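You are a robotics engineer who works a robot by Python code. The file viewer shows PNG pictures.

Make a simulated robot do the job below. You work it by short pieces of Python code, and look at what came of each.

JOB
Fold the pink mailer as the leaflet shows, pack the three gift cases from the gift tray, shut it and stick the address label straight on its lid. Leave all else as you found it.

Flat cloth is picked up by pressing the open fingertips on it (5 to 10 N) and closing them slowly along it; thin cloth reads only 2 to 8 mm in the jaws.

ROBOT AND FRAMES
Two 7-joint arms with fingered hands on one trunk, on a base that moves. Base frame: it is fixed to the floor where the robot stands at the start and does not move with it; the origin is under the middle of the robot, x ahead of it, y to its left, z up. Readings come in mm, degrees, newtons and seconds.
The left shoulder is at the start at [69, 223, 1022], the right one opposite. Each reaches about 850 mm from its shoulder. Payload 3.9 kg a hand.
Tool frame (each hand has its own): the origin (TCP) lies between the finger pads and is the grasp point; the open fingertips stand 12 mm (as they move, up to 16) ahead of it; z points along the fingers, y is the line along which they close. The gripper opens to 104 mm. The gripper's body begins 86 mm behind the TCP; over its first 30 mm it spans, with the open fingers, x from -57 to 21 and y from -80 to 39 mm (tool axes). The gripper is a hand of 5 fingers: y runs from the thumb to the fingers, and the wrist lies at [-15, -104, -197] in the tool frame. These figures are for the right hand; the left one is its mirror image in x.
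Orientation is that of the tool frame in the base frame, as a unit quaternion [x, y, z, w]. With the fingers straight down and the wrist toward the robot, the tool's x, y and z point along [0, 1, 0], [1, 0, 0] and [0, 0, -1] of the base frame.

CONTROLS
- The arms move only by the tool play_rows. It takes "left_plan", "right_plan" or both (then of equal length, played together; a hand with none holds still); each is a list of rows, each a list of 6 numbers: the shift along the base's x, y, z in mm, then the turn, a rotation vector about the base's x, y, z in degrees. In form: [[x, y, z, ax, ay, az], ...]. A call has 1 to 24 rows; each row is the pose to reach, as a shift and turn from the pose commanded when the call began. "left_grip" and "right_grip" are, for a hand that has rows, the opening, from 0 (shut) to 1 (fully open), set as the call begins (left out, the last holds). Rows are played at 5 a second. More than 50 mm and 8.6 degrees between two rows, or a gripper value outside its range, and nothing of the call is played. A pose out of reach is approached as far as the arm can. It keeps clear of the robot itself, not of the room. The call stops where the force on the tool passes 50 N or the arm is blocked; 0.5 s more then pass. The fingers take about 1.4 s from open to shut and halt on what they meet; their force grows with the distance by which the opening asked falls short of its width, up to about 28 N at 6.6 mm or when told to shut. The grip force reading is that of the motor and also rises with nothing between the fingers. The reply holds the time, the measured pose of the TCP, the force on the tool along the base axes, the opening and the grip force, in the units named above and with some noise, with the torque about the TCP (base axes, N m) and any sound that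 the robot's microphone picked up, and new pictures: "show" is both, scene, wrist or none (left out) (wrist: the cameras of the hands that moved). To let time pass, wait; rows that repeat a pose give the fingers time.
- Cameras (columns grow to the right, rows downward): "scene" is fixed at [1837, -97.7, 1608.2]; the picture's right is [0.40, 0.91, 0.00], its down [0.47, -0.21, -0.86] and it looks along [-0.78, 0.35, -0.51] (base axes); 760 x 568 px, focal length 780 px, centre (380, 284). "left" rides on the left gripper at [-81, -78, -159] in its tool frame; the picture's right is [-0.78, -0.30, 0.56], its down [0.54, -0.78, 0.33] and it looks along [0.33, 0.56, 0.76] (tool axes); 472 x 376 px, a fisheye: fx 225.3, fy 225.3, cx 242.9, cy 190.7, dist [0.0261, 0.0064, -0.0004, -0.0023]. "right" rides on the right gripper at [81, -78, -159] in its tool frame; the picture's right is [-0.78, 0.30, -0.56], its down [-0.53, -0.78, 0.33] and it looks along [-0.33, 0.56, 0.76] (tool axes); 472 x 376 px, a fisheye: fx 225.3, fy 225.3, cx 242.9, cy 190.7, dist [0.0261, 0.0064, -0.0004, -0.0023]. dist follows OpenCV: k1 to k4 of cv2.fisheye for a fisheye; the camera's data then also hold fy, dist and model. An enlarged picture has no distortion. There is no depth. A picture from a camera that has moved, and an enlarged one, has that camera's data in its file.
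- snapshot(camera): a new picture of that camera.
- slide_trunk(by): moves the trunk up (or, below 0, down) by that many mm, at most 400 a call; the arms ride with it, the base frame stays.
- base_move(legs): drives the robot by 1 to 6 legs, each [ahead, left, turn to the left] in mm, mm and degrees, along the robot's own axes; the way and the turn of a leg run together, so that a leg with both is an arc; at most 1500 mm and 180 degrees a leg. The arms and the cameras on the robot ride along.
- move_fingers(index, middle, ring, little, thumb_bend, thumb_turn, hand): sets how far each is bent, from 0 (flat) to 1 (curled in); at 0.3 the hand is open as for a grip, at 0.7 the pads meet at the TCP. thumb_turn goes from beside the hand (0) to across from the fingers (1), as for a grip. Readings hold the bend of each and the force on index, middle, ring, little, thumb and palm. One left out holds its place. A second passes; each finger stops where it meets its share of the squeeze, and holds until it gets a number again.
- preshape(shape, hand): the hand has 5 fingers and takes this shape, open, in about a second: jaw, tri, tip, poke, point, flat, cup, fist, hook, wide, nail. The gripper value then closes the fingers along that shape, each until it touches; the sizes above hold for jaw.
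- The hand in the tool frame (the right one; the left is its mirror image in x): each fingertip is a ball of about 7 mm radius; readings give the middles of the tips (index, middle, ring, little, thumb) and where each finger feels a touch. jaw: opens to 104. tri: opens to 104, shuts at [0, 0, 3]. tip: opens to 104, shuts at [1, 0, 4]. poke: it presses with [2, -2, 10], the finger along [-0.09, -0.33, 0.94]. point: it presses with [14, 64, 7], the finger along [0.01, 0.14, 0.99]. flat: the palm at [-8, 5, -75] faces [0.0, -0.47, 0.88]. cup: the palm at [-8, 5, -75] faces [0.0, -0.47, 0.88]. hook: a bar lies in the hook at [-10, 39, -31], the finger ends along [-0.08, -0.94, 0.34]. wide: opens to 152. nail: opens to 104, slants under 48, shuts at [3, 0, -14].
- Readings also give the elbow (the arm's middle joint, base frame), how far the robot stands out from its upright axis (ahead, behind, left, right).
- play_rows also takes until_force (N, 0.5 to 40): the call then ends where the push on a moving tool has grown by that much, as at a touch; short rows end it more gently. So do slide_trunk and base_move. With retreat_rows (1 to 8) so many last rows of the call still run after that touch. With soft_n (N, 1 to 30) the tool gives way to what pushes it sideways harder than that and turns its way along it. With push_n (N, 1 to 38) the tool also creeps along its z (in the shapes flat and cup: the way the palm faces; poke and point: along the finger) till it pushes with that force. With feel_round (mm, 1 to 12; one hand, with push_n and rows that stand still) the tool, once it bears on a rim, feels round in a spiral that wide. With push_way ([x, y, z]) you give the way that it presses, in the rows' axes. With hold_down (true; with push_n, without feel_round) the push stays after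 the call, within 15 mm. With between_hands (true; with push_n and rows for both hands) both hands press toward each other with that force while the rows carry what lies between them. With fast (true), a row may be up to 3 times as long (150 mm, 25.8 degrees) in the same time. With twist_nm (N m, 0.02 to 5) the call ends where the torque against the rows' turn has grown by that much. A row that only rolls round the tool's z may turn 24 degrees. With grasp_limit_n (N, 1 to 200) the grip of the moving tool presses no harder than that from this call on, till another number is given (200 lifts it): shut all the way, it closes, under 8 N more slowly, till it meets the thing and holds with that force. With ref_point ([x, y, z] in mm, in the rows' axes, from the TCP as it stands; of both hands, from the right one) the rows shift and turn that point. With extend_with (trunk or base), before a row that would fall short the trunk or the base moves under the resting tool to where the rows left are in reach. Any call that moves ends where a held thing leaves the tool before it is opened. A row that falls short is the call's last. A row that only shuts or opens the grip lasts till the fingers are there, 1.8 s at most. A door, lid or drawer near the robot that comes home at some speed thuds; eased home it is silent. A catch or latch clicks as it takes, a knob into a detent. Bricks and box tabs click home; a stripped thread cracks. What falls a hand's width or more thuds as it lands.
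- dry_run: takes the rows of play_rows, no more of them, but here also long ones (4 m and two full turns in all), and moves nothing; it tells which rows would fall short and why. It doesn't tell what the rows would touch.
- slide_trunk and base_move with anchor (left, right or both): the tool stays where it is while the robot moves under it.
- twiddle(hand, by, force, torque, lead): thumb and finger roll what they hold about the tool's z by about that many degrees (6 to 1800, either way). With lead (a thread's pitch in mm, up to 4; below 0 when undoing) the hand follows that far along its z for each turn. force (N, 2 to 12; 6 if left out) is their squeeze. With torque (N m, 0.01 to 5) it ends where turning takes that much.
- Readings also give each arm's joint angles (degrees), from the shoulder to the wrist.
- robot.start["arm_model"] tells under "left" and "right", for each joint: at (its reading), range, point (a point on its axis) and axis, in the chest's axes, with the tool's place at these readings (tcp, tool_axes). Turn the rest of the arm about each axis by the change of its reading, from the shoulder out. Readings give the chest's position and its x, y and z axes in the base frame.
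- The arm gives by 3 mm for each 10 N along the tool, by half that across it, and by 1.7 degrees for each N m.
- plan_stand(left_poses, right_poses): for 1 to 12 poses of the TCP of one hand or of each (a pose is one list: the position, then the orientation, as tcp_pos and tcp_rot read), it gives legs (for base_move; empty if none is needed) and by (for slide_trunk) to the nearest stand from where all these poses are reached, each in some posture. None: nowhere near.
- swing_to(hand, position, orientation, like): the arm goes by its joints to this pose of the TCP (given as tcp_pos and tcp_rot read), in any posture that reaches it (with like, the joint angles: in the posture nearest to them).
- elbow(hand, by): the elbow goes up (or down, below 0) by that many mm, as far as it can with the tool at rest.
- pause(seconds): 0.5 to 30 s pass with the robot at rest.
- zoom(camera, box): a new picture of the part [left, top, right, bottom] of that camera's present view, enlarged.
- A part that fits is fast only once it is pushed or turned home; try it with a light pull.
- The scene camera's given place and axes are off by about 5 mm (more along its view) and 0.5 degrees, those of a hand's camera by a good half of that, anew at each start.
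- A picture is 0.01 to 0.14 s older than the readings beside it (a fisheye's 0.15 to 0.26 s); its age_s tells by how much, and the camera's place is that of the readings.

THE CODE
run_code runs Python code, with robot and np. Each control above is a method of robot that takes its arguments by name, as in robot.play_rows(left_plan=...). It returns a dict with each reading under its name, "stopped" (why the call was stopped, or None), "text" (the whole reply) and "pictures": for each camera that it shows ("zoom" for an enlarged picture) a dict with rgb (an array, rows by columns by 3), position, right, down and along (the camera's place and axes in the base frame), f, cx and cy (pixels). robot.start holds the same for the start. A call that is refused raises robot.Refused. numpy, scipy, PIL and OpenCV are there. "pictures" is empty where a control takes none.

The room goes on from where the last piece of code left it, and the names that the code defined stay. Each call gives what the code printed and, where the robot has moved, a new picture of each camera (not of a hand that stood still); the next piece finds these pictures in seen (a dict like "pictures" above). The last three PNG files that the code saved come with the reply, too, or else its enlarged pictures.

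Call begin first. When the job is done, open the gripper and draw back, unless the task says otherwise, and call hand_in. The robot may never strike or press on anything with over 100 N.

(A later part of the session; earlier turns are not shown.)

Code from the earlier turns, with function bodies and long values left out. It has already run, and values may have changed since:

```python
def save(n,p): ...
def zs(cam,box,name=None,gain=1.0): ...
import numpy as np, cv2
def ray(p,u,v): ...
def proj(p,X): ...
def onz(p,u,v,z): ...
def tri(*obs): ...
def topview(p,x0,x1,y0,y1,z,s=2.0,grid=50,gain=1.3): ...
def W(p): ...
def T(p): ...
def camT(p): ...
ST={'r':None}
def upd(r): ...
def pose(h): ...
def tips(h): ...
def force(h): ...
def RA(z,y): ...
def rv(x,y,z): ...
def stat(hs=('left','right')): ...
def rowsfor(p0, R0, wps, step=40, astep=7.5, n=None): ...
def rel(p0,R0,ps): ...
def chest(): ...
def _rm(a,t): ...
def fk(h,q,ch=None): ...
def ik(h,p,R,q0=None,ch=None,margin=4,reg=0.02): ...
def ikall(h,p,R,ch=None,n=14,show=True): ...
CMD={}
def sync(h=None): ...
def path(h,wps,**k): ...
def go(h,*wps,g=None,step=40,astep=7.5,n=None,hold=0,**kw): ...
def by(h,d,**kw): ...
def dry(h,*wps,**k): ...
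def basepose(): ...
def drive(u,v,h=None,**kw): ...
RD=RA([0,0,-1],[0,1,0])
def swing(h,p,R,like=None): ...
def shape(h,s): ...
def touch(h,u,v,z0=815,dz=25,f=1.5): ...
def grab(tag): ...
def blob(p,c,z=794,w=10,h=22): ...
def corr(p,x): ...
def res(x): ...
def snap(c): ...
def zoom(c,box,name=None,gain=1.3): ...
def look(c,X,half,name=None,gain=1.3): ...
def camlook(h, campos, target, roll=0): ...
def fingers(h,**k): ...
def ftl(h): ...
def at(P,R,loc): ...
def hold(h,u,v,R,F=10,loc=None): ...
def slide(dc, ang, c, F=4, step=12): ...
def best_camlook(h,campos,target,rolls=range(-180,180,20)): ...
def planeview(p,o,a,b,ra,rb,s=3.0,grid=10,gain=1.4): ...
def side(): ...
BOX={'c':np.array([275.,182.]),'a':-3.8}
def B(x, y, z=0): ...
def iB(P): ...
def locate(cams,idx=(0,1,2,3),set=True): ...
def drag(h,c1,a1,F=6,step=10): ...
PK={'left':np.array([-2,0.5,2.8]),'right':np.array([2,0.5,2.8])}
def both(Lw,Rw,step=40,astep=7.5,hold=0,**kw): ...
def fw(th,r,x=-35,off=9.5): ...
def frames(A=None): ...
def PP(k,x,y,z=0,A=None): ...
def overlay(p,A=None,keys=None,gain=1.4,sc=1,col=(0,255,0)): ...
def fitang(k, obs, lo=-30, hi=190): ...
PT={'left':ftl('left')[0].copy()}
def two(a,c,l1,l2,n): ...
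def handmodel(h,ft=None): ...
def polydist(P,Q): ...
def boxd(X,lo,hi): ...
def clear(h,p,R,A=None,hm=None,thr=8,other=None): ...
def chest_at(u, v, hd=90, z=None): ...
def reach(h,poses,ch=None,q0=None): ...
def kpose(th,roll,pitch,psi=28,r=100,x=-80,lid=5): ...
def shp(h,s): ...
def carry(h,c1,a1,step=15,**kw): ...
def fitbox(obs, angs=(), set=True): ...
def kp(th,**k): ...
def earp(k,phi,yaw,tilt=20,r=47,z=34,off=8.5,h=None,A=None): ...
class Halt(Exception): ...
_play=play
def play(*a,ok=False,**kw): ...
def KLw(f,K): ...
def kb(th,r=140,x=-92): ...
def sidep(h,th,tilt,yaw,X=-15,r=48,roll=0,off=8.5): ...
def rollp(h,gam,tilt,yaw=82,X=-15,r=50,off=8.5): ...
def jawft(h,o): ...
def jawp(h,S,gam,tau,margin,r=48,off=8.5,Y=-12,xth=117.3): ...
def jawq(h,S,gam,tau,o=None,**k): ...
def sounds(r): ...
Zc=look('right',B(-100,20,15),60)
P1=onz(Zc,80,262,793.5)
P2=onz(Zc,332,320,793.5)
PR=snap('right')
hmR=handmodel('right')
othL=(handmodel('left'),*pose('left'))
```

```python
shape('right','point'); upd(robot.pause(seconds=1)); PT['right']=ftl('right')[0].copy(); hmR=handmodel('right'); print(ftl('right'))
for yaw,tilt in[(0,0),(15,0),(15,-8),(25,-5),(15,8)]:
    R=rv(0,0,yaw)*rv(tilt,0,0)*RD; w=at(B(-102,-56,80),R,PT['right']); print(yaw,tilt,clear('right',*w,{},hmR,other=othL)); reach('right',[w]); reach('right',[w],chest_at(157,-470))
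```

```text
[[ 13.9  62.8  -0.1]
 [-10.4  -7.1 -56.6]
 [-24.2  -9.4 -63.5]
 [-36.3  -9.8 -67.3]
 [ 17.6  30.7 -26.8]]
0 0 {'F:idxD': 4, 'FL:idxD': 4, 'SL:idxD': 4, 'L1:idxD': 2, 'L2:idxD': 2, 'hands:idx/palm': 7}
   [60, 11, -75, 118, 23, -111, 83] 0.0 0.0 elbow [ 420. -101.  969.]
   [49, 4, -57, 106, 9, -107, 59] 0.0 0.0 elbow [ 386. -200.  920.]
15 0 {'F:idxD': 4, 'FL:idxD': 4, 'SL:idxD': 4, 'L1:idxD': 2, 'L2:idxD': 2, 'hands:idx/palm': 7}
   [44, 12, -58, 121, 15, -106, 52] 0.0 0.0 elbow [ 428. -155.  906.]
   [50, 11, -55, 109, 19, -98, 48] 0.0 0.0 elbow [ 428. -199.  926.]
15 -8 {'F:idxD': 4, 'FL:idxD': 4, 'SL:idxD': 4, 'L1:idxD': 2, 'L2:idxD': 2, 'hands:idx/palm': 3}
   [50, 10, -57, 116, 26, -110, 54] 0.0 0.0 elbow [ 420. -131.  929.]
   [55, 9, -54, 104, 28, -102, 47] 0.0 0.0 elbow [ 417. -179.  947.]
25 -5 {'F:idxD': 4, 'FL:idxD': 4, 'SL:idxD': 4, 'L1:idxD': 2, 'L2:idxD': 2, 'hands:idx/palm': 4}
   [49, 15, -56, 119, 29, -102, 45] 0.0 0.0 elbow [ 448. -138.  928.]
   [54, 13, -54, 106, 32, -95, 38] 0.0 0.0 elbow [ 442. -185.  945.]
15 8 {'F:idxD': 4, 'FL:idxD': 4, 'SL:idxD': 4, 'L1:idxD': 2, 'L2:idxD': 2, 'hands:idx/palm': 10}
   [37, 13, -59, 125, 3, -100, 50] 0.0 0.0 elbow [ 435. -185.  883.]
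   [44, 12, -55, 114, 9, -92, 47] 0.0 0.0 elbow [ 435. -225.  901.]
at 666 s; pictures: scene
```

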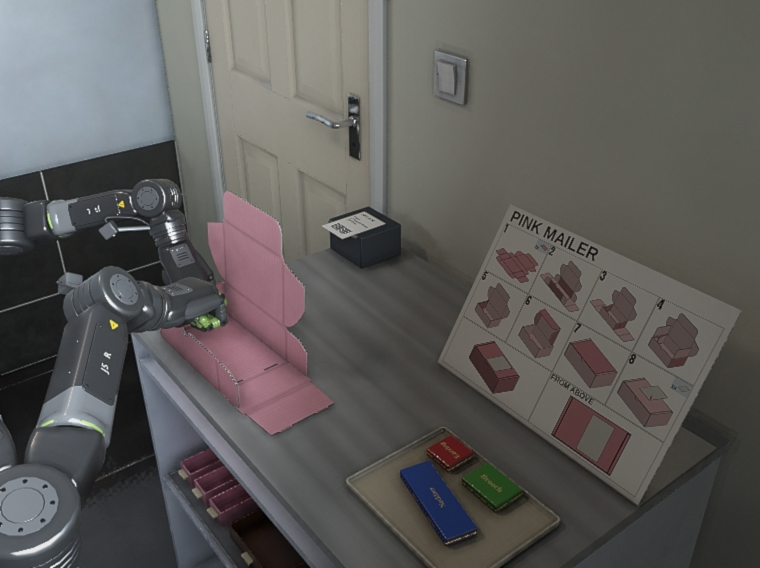

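```python
Rq=rv(0,0,15)*rv(3,0,0)*RD
wp=[at(B(0,-110,120),Rq,PT['right']),at(B(-102,-95,88),Rq,PT['right']),at(B(-102,-57,86),Rq,PT['right'])]
for p,R in path('right',wp):
    c=clear('right',p,R,{},hmR,thr=8,other=othL)
    if c: print(p,c)
go('right',*wp[:2],quiet=True); go('right',wp[2],step=8,hold=2); print(iB(tips('right')[0]),ST['r']['left_finger forces'])
look('left',B(-103,-55,72),30,'a',1.7); look('right',B(-103,-55,72),35,'b',1.7); look('scene',B(-103,-50,72),45,'c',1.5)
```

```text
[135.2 -10.9 874.1] {'hands:idx/palm': 8}
R p [370.4  -1.4 955.9] z [-0.11, 0.3, -0.95] y [-0.32, 0.89, 0.32] F [ 0.1 -0.4  0.3] open 0.0 ff [0.1, 0.0, 0.0, 0.0, 0.1, 0.0] q [21, 68, -19, 144, 41, -63, 43]
   right hand out of reach, approached as far as the arm can: row 1 (row 1: joint 4 at its end (1 is at the shoulder); short by 24.0 mm and 2.0 degrees) | right joints allow a turn about the tool's z of: [0.0, -230.0]
R p [351.1  -0.  948.4] z [-0.11, 0.27, -0.96] y [-0.31, 0.9, 0.29] F [-0.   0.2 -0.3] open 0.0 ff [0.0, 0.0, 0.0, 0.0, 0.1, 0.1] q [26, 61, -25, 144, 38, -71, 43]
   right hand out of reach, approached as far as the arm can: row 4 (row 4: joint 4 at its end (1 is at the shoulder); short by 9.0 mm and 0.0 degrees) | right joints allow a turn about the tool's z of: [0.0, -240.0]
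[111.  -52.8 175.6] [13.8, 5.9, 1.0, 0.0, 20.8, 0.0]
at 668 s; pictures: scene, right, a.png, b.png, c.png
```

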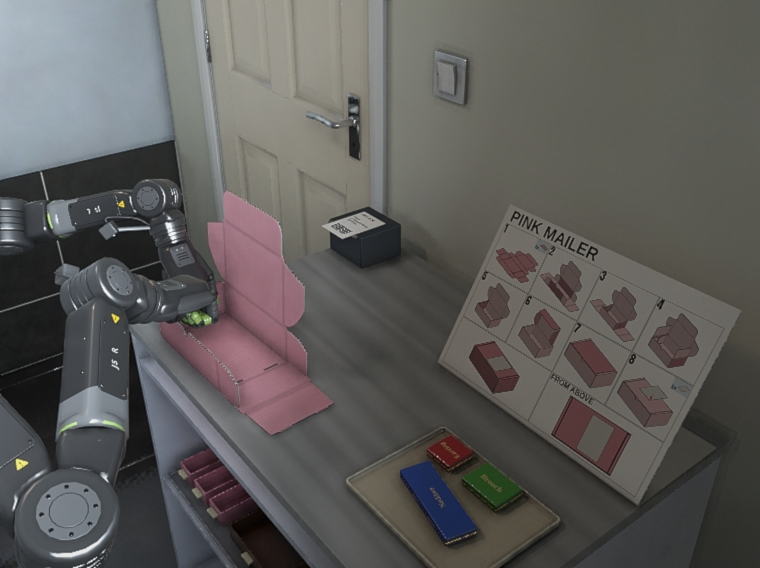

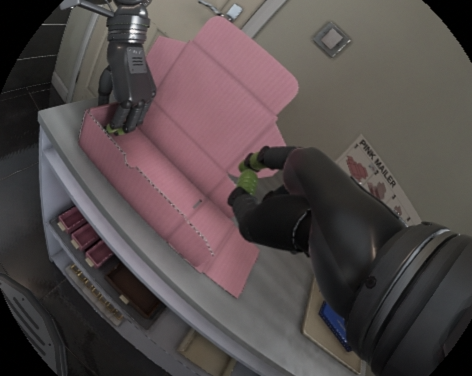

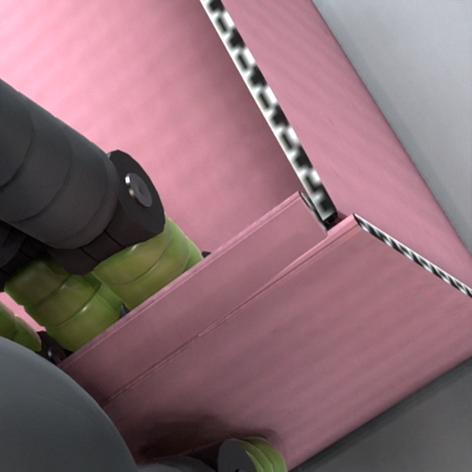

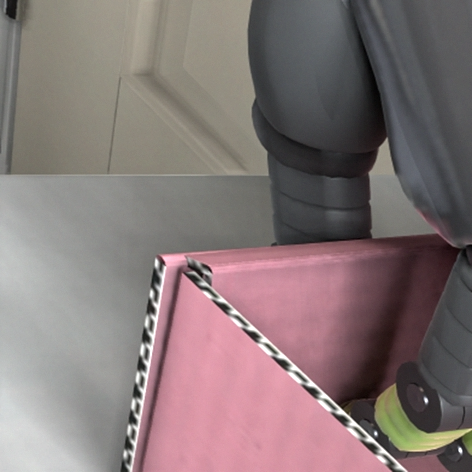

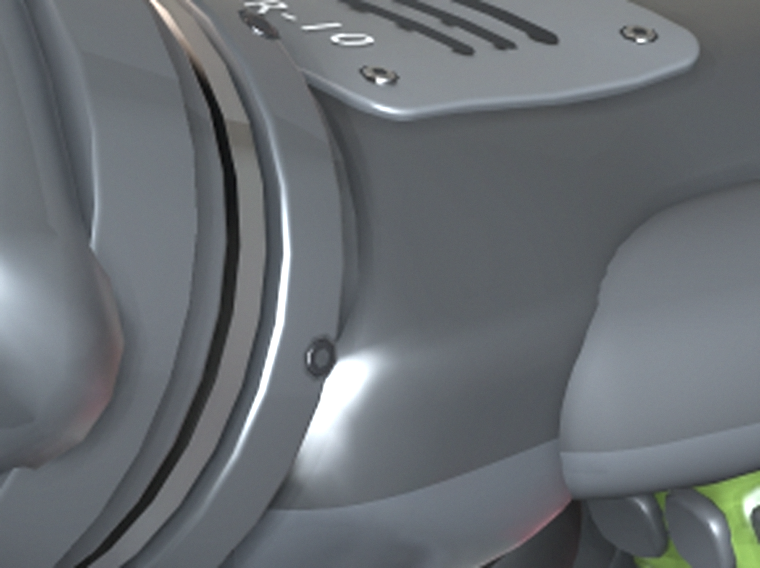

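```python
def play(*a,ok=False,**kw):
    r=_play(*a,**kw)
    if not ok and ((r['stopped'] and not any(k in kw for k in('until_force','twist_nm'))) or 'short by' in r['text']): raise Halt(r['stopped'] or 'short')
    return r
drive(165,-452,anchor='both'); stat(); print(iB(tips('left')[[0,4]]))
othL=(handmodel('left'),*pose('left'))
wp=[at(B(-20,-85,130),rv(0,0,15)*rv(10,0,0)*RD,PT['right']),at(B(-95,-85,90),Rq,PT['right']),at(B(-102,-57,86),Rq,PT['right'])]
for p,R in path('right',wp):
    c=clear('right',p,R,{},hmR,thr=8,other=othL)
    if c: print(p,c)
dry('right',*wp)
```

```text
base [ 160.2 -448.4   90.1] None [603.0, 387.0, 389.0, 559.0]
L p [102.7  85.3 817.9] z [-0.09, -0.0, -1.0] y [1.0, -0.02, -0.09] F [0.2 0.4 0.2] open 8.0 ff [15.1, 5.5, 0.8, 0.0, 20.7, 0.0] q [60, 18, -50, 69, -105, 82, 125]
R p [351.    0.1 948.1] z [-0.11, 0.27, -0.96] y [-0.31, 0.9, 0.29] F [-0.3 -0.  -0.3] open 0.0 ff [0.0, 0.0, 0.0, 0.0, 0.1, 0.0] q [34, 54, -30, 134, 39, -72, 38]
[[ -97.   -21.2   23.9]
 [-113.8  -18.    25. ]]
[135.2 -10.9 874.1] {'hands:idx/palm': 11}
every row is in reach
at 670 s; pictures: scene
```

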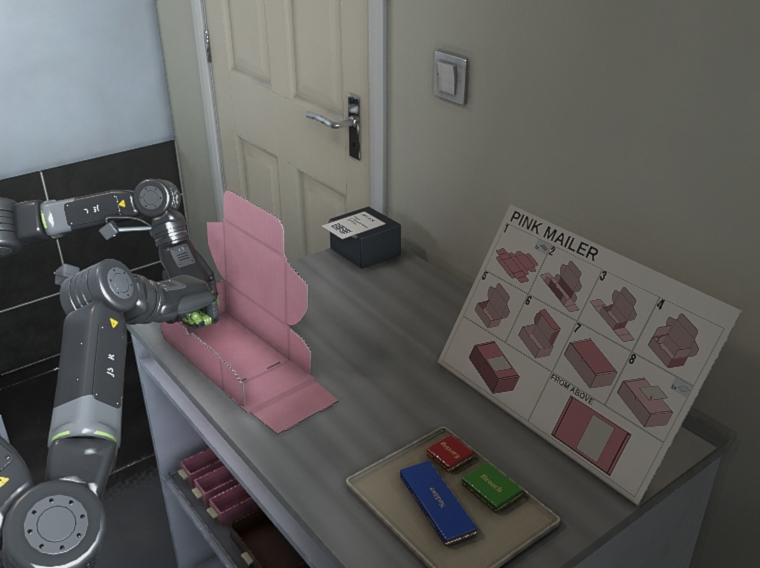

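```python
BOX['c']=BOX['c']+[0.5,3]
ZL=look('left',B(-103,-55,72),30,'a',1.7); ZR=look('right',B(-103,-55,72),35,'b',1.7)
wp=[at(B(-20,-85,130),rv(0,0,15)*rv(10,0,0)*RD,PT['right']),at(B(-95,-85,90),Rq,PT['right']),at(B(-102,-57,86),Rq,PT['right'])]
go('right',*wp[:2],quiet=True); go('right',wp[2],step=8,hold=2); print(iB(tips('right')[0]),ST['r']['left_finger forces'])
ZL2=look('left',B(-103,-55,72),30,None,1.7); ZR2=look('right',B(-103,-55,72),35,None,1.7); save('c',np.clip(np.hstack([ZL2['rgb'],ZR2['rgb']])*1.7,0,255).astype(np.uint8))
```

```text
R p [134.9  -8.5 874.8] z [-0.01, 0.05, -1.0] y [-0.26, 0.96, 0.06] F [ 0.9  0.2 -0.1] open 0.0 ff [0.0, 0.0, 0.1, 0.0, 0.0, 0.0] q [50, 13, -60, 114, 18, -98, 52]
   right joints allow a turn about the tool's z of: [30.0, -230.0]
[-102.9  -57.7   86.9] [15.0, 4.7, 0.7, 0.0, 20.9, 0.1]
at 674 s; pictures: scene, right, a.png, b.png, c.png
```

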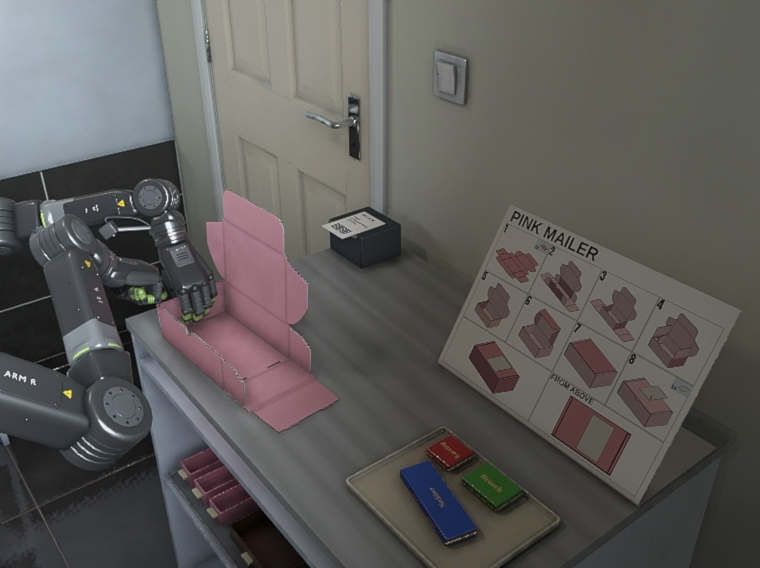

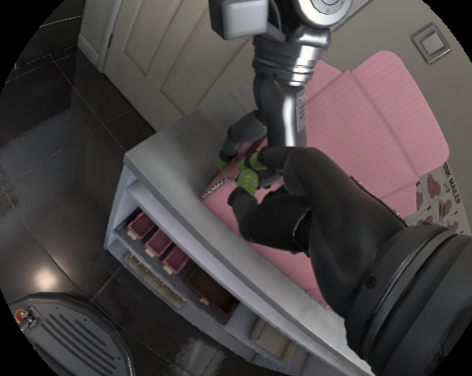

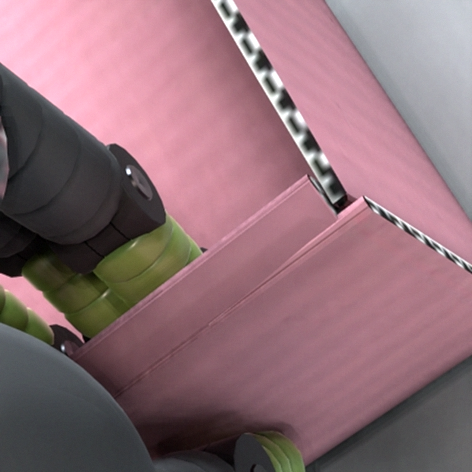

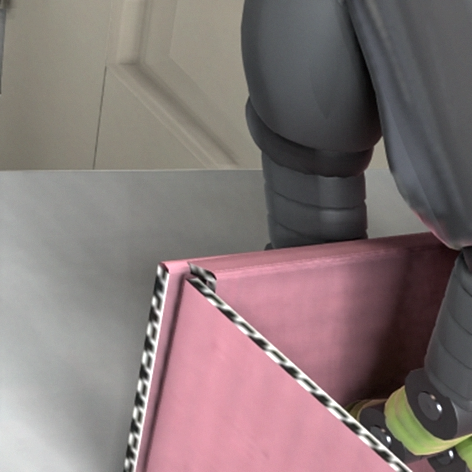

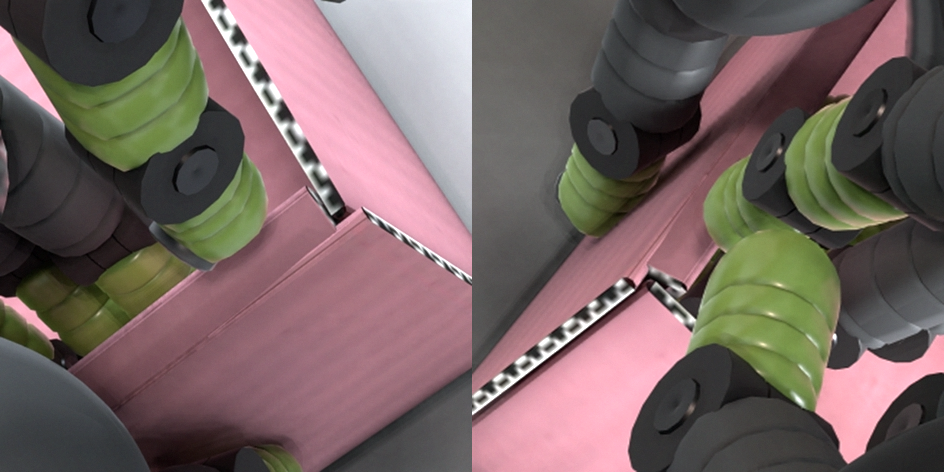

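```python
Xi,e=tri((ZL,308,176),(ZR,215,273),(ZL2,307,187),(ZR2,214,285)); print('inner',iB(Xi),e)
Xo,e=tri((ZL,365,198),(ZR,163,264),(ZL2,362,208),(ZR2,156,281)); print('outer',iB(Xo),e)
t=tips('right')[0]; print(iB(t),proj(ZL2,t),proj(ZR2,t))
```

```text
inner [-101.7  -66.2   71.6] [1.1, 0.6, 0.8, 1.2]
outer [-107.7  -71.    68.8] [1.0, 0.6, 0.4, 1.0]
[-102.9  -57.7   86.9] [[191.  192.8]] [[289.9 208. ]]
at 674 s; pictures: none, as the robot has not moved
```

```python
by('right',[1,0,0],quiet=True)
rr=by('right',[0,0,-14],step=1.5,until_force=2.5,quiet=True); print(iB(tips('right')[0]),rr['right_finger forces'],sounds(rr))
p,R=pose('right'); print([iB(p+R.apply(x)) for x in rr.get('right_touch',[]) if isinstance(x,list)],rr.get('right_touch'))
def two_views(X,half=30,name='c',cams=('left','right'),gain=1.7):
    Z=[look(c,X,half) for c in cams]; save(name,np.clip(np.hstack([z['rgb'] for z in Z])*gain,0,255).astype(np.uint8)); return Z
two_views(B(-103,-55,72));
```

```text
STOPPED: stopped in row 8 (right hand): the force on the tool changed by as much as was asked; the commanded pose now lies on the row's line, as far along as the tool got
R p [135.5 -10.7 865.7] z [-0.01, 0.06, -1.0] y [-0.26, 0.96, 0.06] F [-0.  -0.9  1.7] open 96.0 ff [1.5, 0.0, 0.0, 0.0, 0.0, 0.1] q [49, 13, -60, 114, 16, -96, 53]
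   right joints allow a turn about the tool's z of: [30.0, -230.0] | stopped in row 8 (right hand): the force on the tool changed by as much as was asked; the commanded pose now lies on the row's line, as far along as the tool got
[-102.3  -59.9   78. ] [1.5, 0.0, 0.0, 0.0, 0.0, 0.1] ["stopped in row 8 (right hand): the force on the tool changed by as much as was asked; the commanded pose now lies on the row's line, as far along as the tool got"]
[array([-102.6,  -59.9,   72.2])] [[14.2, 62.6, 5.7], None, None, None, None]
at 676 s; pictures: scene, right, c.png
```

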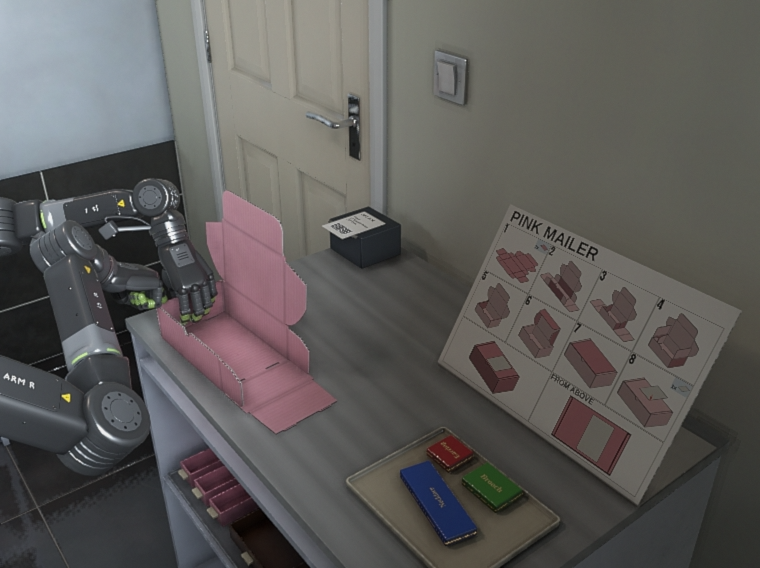

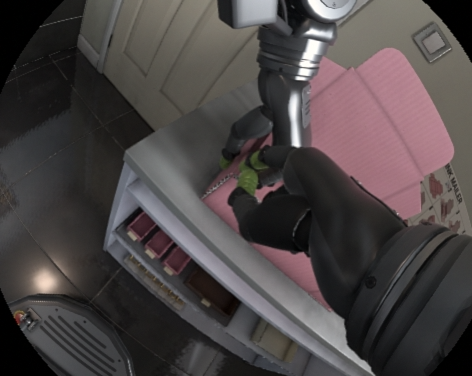

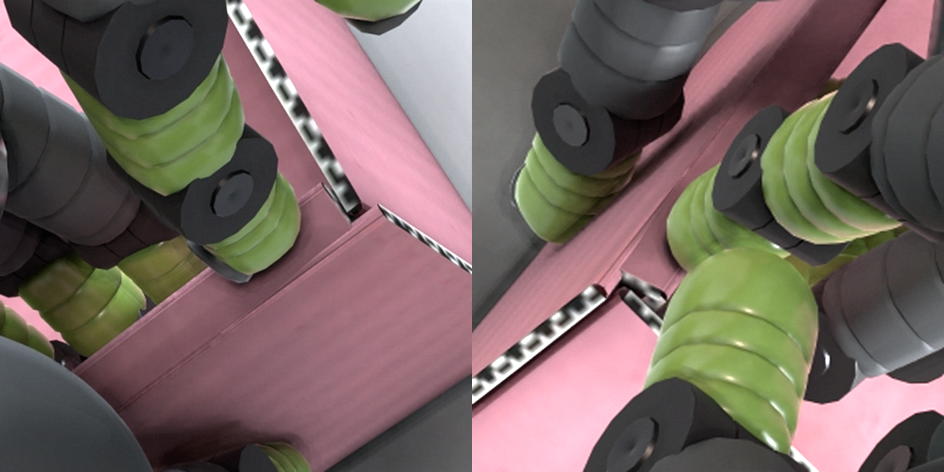

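```python
sync('left'); rr=go('left',CMD['left'][0],g=0,hold=4,grasp_limit_n=4,quiet=True,ok=True); print(rr['left_finger forces'],rr['left_opening'],iB(tips('left')[[0,4]]),sounds(rr))
for i in range(12):
    rr=by('right',[0,0,-1.5],hold=2,quiet=True,ok=True)
    print(i,iB(tips('right')[0]),rr['right_finger forces'][0],force('right'),'L',rr['left_finger forces'],force('left'),sounds(rr))
    if sounds(rr) or force('right')[2]>20 or abs(iB(tips('right')[0])[0]+102)>4: break
two_views(B(-103,-55,72));
```

```text
[2.1, 0.2, 0.1, 0.1, 2.9, 0.0] 8.8 [[ -96.5  -27.8   23.2]
 [-118.6  -21.3   25. ]] []
0 [-102.5  -59.9   79.6] 2.4 [-0.2 -0.4  2.5] L [1.8, 0.2, 0.1, 0.0, 3.2, 0.0] [-1.3 -0.8  0.4] []
1 [-102.1  -57.6   77.8] 4.1 [ 0.1 -0.8  4.4] L [1.7, 0.2, 0.0, 0.0, 3.2, 0.0] [-0.6 -0.2  0.3] []
2 [-101.8  -58.5   78.1] 5.5 [ 1.1 -0.8  5.9] L [1.7, 0.2, 0.1, 0.0, 3.1, 0.1] [-1.6 -0.2  0.9] []
3 [-103.3  -58.1   77.5] 7.2 [ 1.2 -1.3  7.7] L [1.6, 0.3, 0.1, 0.0, 3.4, 0.1] [-1.2 -0.3  0.1] []
4 [-103.5  -58.3   77.6] 7.7 [ 1.5 -2.2  8.2] L [1.6, 0.2, 0.0, 0.0, 3.3, 0.0] [-1.   0.6  0. ] []
5 [-103.2  -58.2   77.6] 9.3 [ 0.2 -2.5  9.2] L [1.5, 0.2, 0.0, 0.0, 3.2, 0.0] [-1.9 -0.7 -0.1] []
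6 [-102.7  -59.3   77.4] 10.4 [-0.8 -0.6 10.7] L [1.6, 0.2, 0.0, 0.0, 3.2, 0.0] [-1.1 -0.   0.6] []
7 [-105.   -59.8   78. ] 12.7 [-1.1 -1.8 13. ] L [1.5, 0.2, 0.0, 0.0, 3.2, 0.0] [-1.4 -0.5  0.6] []
8 [-105.6  -59.1   77.3] 15.4 [-0.8 -2.3 15.1] L [1.6, 0.1, 0.1, 0.0, 3.2, 0.0] [-1.   1.1  1.2] []
9 [-105.5  -57.6   77.9] 16.6 [-0.9 -2.8 16.4] L [1.7, 0.2, 0.0, 0.0, 3.2, 0.0] [-2.   1.4  0.2] []
10 [-104.3  -57.4   77.5] 19.0 [ 0.9 -3.8 20. ] L [1.6, 0.1, 0.0, 0.0, 3.2, 0.1] [-1.4  1.2 -0.5] []
11 [-104.2  -57.8   76.4] 19.1 [ 0.3 -3.1 18.7] L [1.6, 0.2, 0.0, 0.1, 3.1, 0.0] [-1.7  1.1  0.1] []
at 689 s; pictures: scene, right, c.png
```

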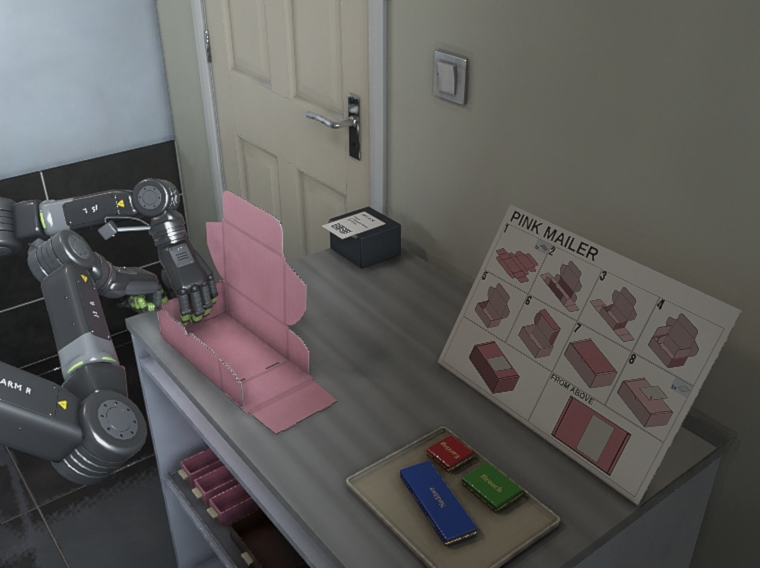

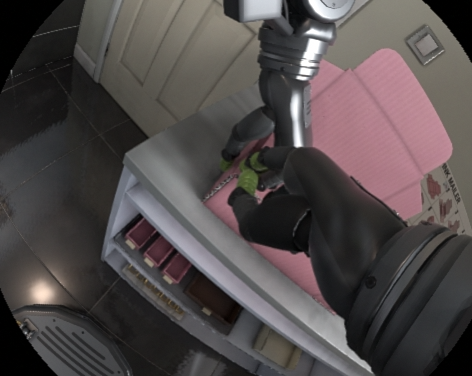

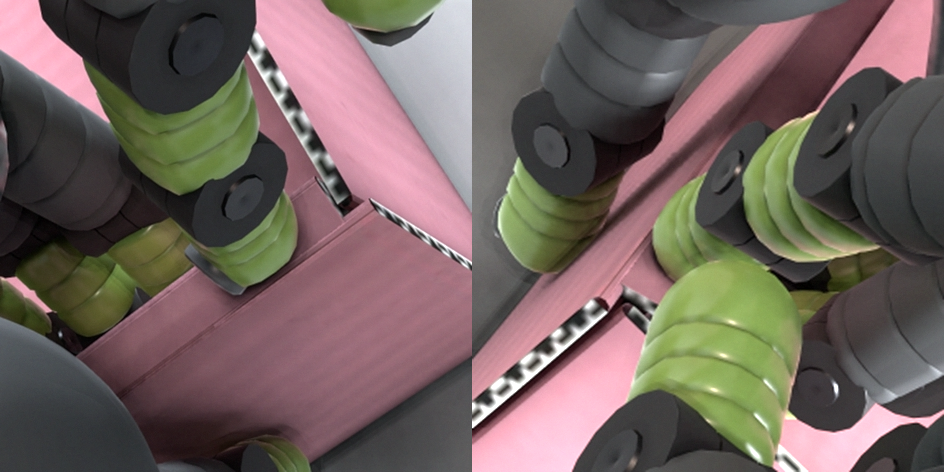

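```python
def touches(h):
    p,R=pose(h); return [iB(p+R.apply(x)).round(1).tolist() for x in (ST['r'].get(h+'_touch') or []) if isinstance(x,list)]
print(touches('right'))
look('scene',B(-100,20,8),42,'a',1.7)
for lim in(8,14,22):
    rr=go('left',CMD['left'][0],g=0,hold=4,grasp_limit_n=lim,quiet=True,ok=True); print(lim,rr['left_finger forces'],rr['left_opening'],iB(tips('left')[[0,4]]).tolist(),'R',rr['right_finger forces'][0],touches('right'),sounds(rr))
    if sounds(rr): break
look('scene',B(-100,20,8),42,'b',1.7); two_views(B(-103,-55,72));
```

```text
[[-103.7, -54.8, 72.5]]
8 [4.1, 1.5, 0.0, 0.1, 6.9, 0.1] 5.6 [[-95.50394503420848, -28.264181465541764, 22.72338009164821], [-116.06815720825846, -22.16955822927777, 25.036115543152505]] R 18.8 [[-103.2, -52.4, 73.1]] []
14 [7.3, 3.2, 0.1, 0.0, 12.3, 0.1] 4.7 [[-96.45525956550276, -27.823564999470285, 22.414462308167344], [-116.21178756357958, -22.34276911433965, 24.922544828090167]] R 19.2 [[-101.9, -55.5, 72.7]] []
22 [14.2, 4.8, 0.6, 0.1, 20.5, 0.0] 2.9 [[-98.41425672013092, -30.23971964891338, 21.92765958724374], [-116.0607599818141, -21.654550183961963, 24.06208875999016]] R 20.0 [[-104.0, -52.6, 73.0]] []
at 693 s; pictures: scene, left, a.png, b.png, c.png
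```

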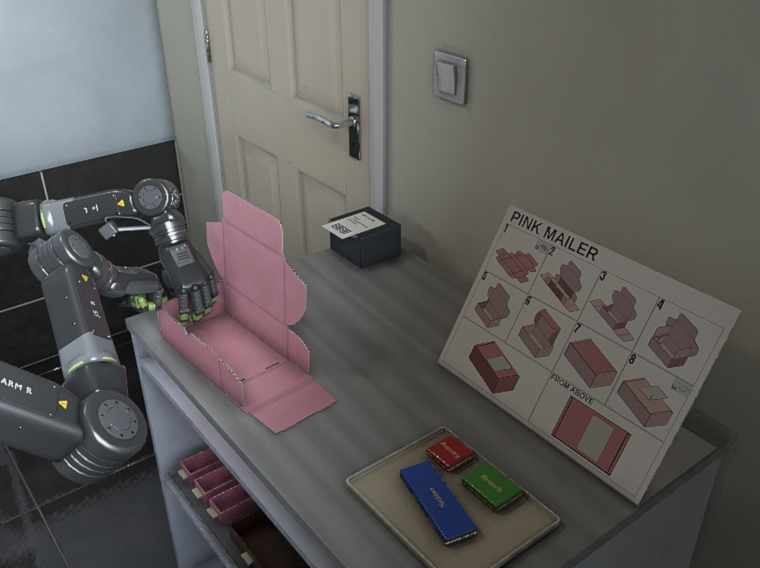

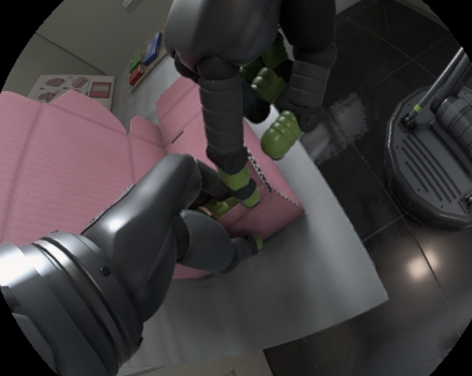

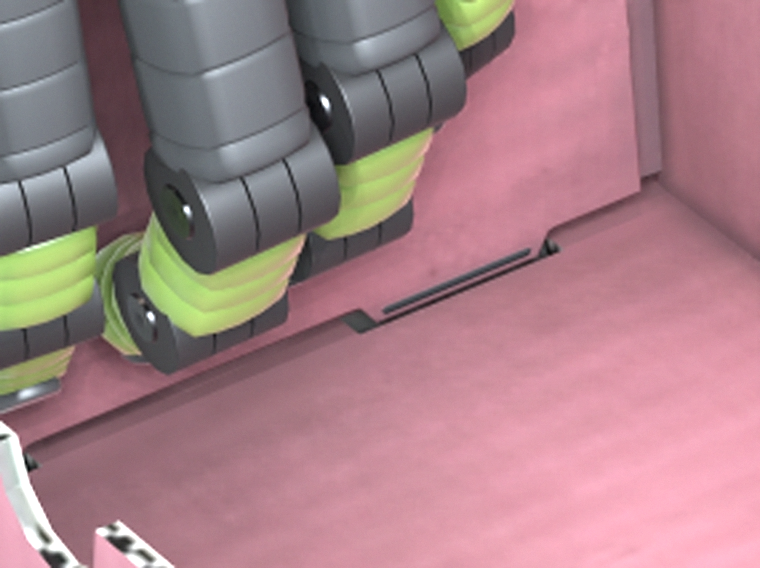

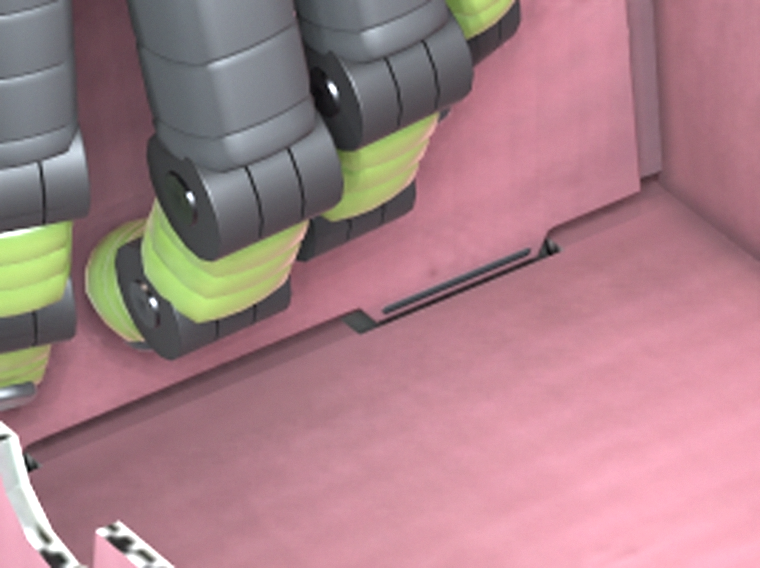

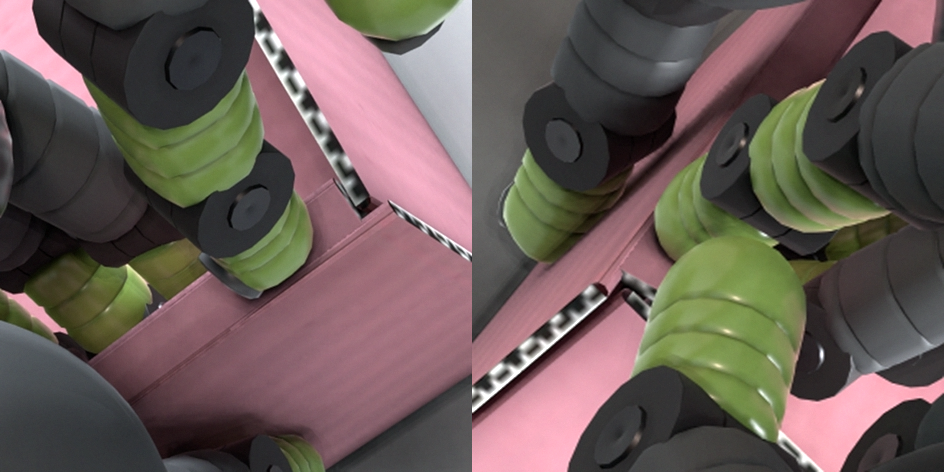

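```python
rr=go('left',CMD['left'][0],g=0,hold=4,grasp_limit_n=3,quiet=True,ok=True); print(rr['left_finger forces'],sounds(rr))
for i in range(10):
    x=iB(tips('right')[0])[0]
    rr=by('right',[np.clip(-102-x,-0.5,0.7),0,-1.5],hold=2,quiet=True,ok=True)
    print(i,iB(tips('right')[0]),touches('right'),rr['right_finger forces'][0],force('right'),'L',rr['left_finger forces'],sounds(rr))
    if sounds(rr) or force('right')[2]>32 or abs(iB(tips('right')[0])[0]+102)>4.5: break
look('scene',B(-100,20,8),42,'b',1.7); two_views(B(-103,-55,72));
```

```text
[2.9, 1.0, 0.0, 0.0, 3.8, 0.1] []
0 [-103.8  -57.4   76.1] [[-102.9, -53.6, 72.7]] 20.8 [-1.4  0.6 19.5] L [2.8, 1.2, 0.0, 0.0, 3.9, 0.1] []
1 [-104.2  -57.8   75.7] [[-103.6, -54.1, 72.1]] 22.9 [-1.6 -2.4 23. ] L [3.0, 1.0, 0.1, 0.0, 3.6, 0.0] []
2 [-102.9  -57.4   76.1] [[-102.2, -53.9, 72.6]] 24.2 [-2.4 -2.3 24.1] L [3.1, 0.9, 0.0, 0.0, 3.3, 0.0] []
3 [-102.9  -57.5   76.3] [[-101.8, -53.9, 72.4]] 25.8 [-2.5 -1.3 25.4] L [3.2, 0.9, 0.0, 0.0, 3.2, 0.0] []
4 [-103.3  -57.3   76.7] [[-102.9, -53.6, 72.8]] 28.0 [-2.8 -2.  28.6] L [3.2, 1.0, 0.0, 0.0, 3.1, 0.1] []
5 [-103.4  -57.2   76.7] [[-102.5, -53.4, 71.6]] 28.8 [-2.6 -2.5 28.8] L [3.2, 0.9, 0.0, 0.0, 3.0, 0.0] []
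6 [-104.   -57.6   77. ] [[-103.7, -53.1, 72.5]] 30.4 [-3.5 -1.  30.3] L [3.2, 1.0, 0.0, 0.0, 3.1, 0.0] []
7 [-104.5  -56.9   76. ] [[-103.2, -52.7, 72.3]] 32.6 [-5.  -2.1 32.8] L [3.4, 1.1, 0.1, 0.0, 3.5, 0.1] []
at 702 s; pictures: scene, right, b.png, c.png
```

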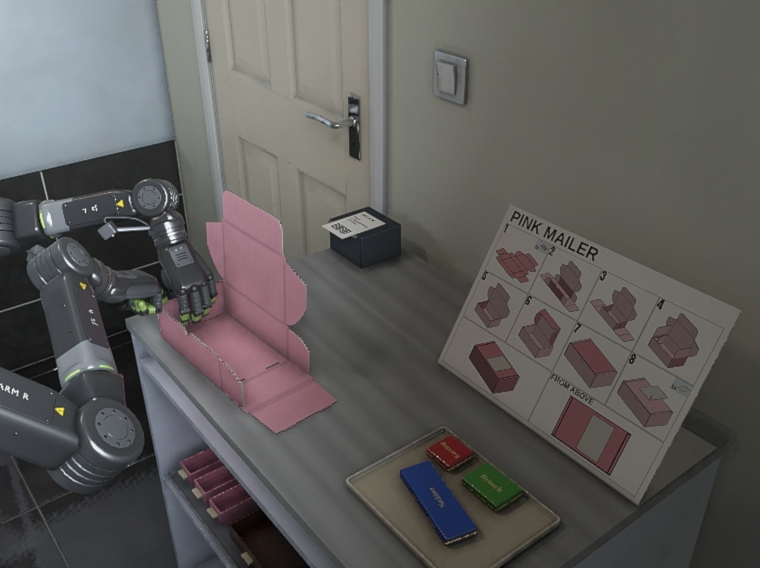

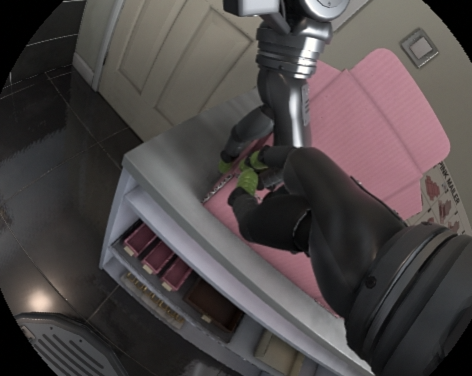

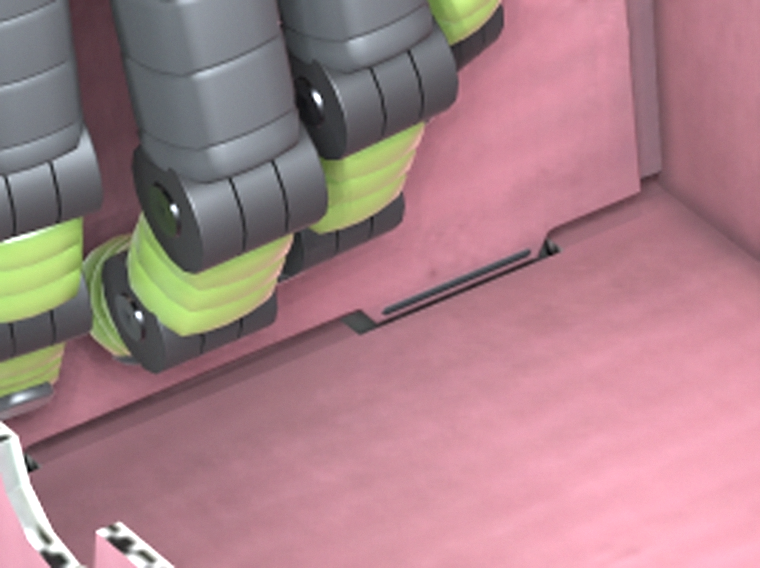

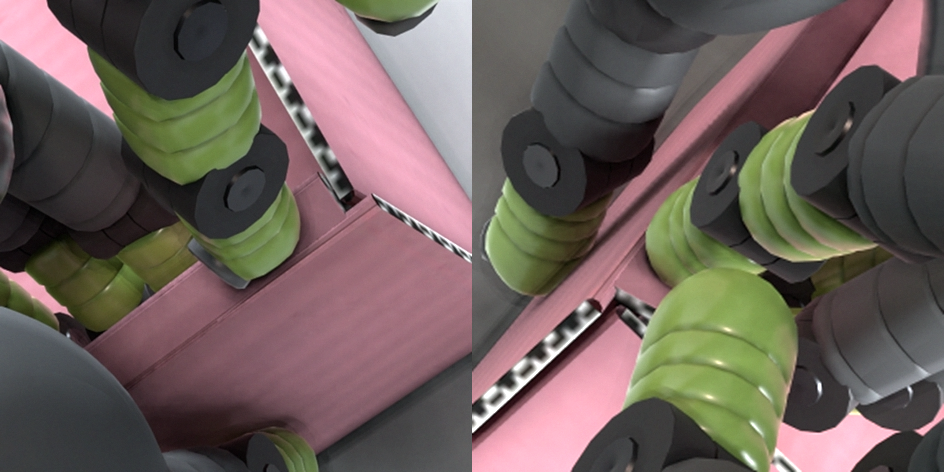

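```python
sync('right'); rr=go('right',CMD['right'][0]+[0,0,16],step=3,quiet=True,ok=True); print(rr['right_finger forces'],iB(tips('right')[0]),sounds(rr))
if rr['right_finger forces'][0]>0.5: by('right',[0,0,8],quiet=True,ok=True)
look('scene',B(-100,20,8),42,'a',1.7); two_views(B(-103,-55,72))
for o in(16,24,34):
    rr=go('left',CMD['left'][0],g=o/104,hold=4,quiet=True,ok=True)
    t=iB(tips('left')); print(o,t[0],t[4],rr['left_opening'],rr['left_finger forces'],sounds(rr))
look('scene',B(-100,20,8),42,'b',1.7)
```

```text
[18.4, 0.0, 0.1, 0.1, 0.1, 0.0] [-98.4 -60.1  78. ] []
16 [-90.5 -28.   21.3] [-121.3  -20.9   24.9] 16.3 [0.1, 0.1, 0.0, 0.1, 0.0, 0.0] []
24 [-87.6 -28.8  21.2] [-126.6  -21.9   24.7] 23.6 [0.0, 0.0, 0.1, 0.1, 0.1, 0.0] []
34 [-83.3 -28.6  19.9] [-131.5  -22.1   24.7] 33.4 [0.1, 0.0, 0.1, 0.1, 0.1, 0.0] []
at 710 s; pictures: scene, right, left, a.png, c.png, b.png
```

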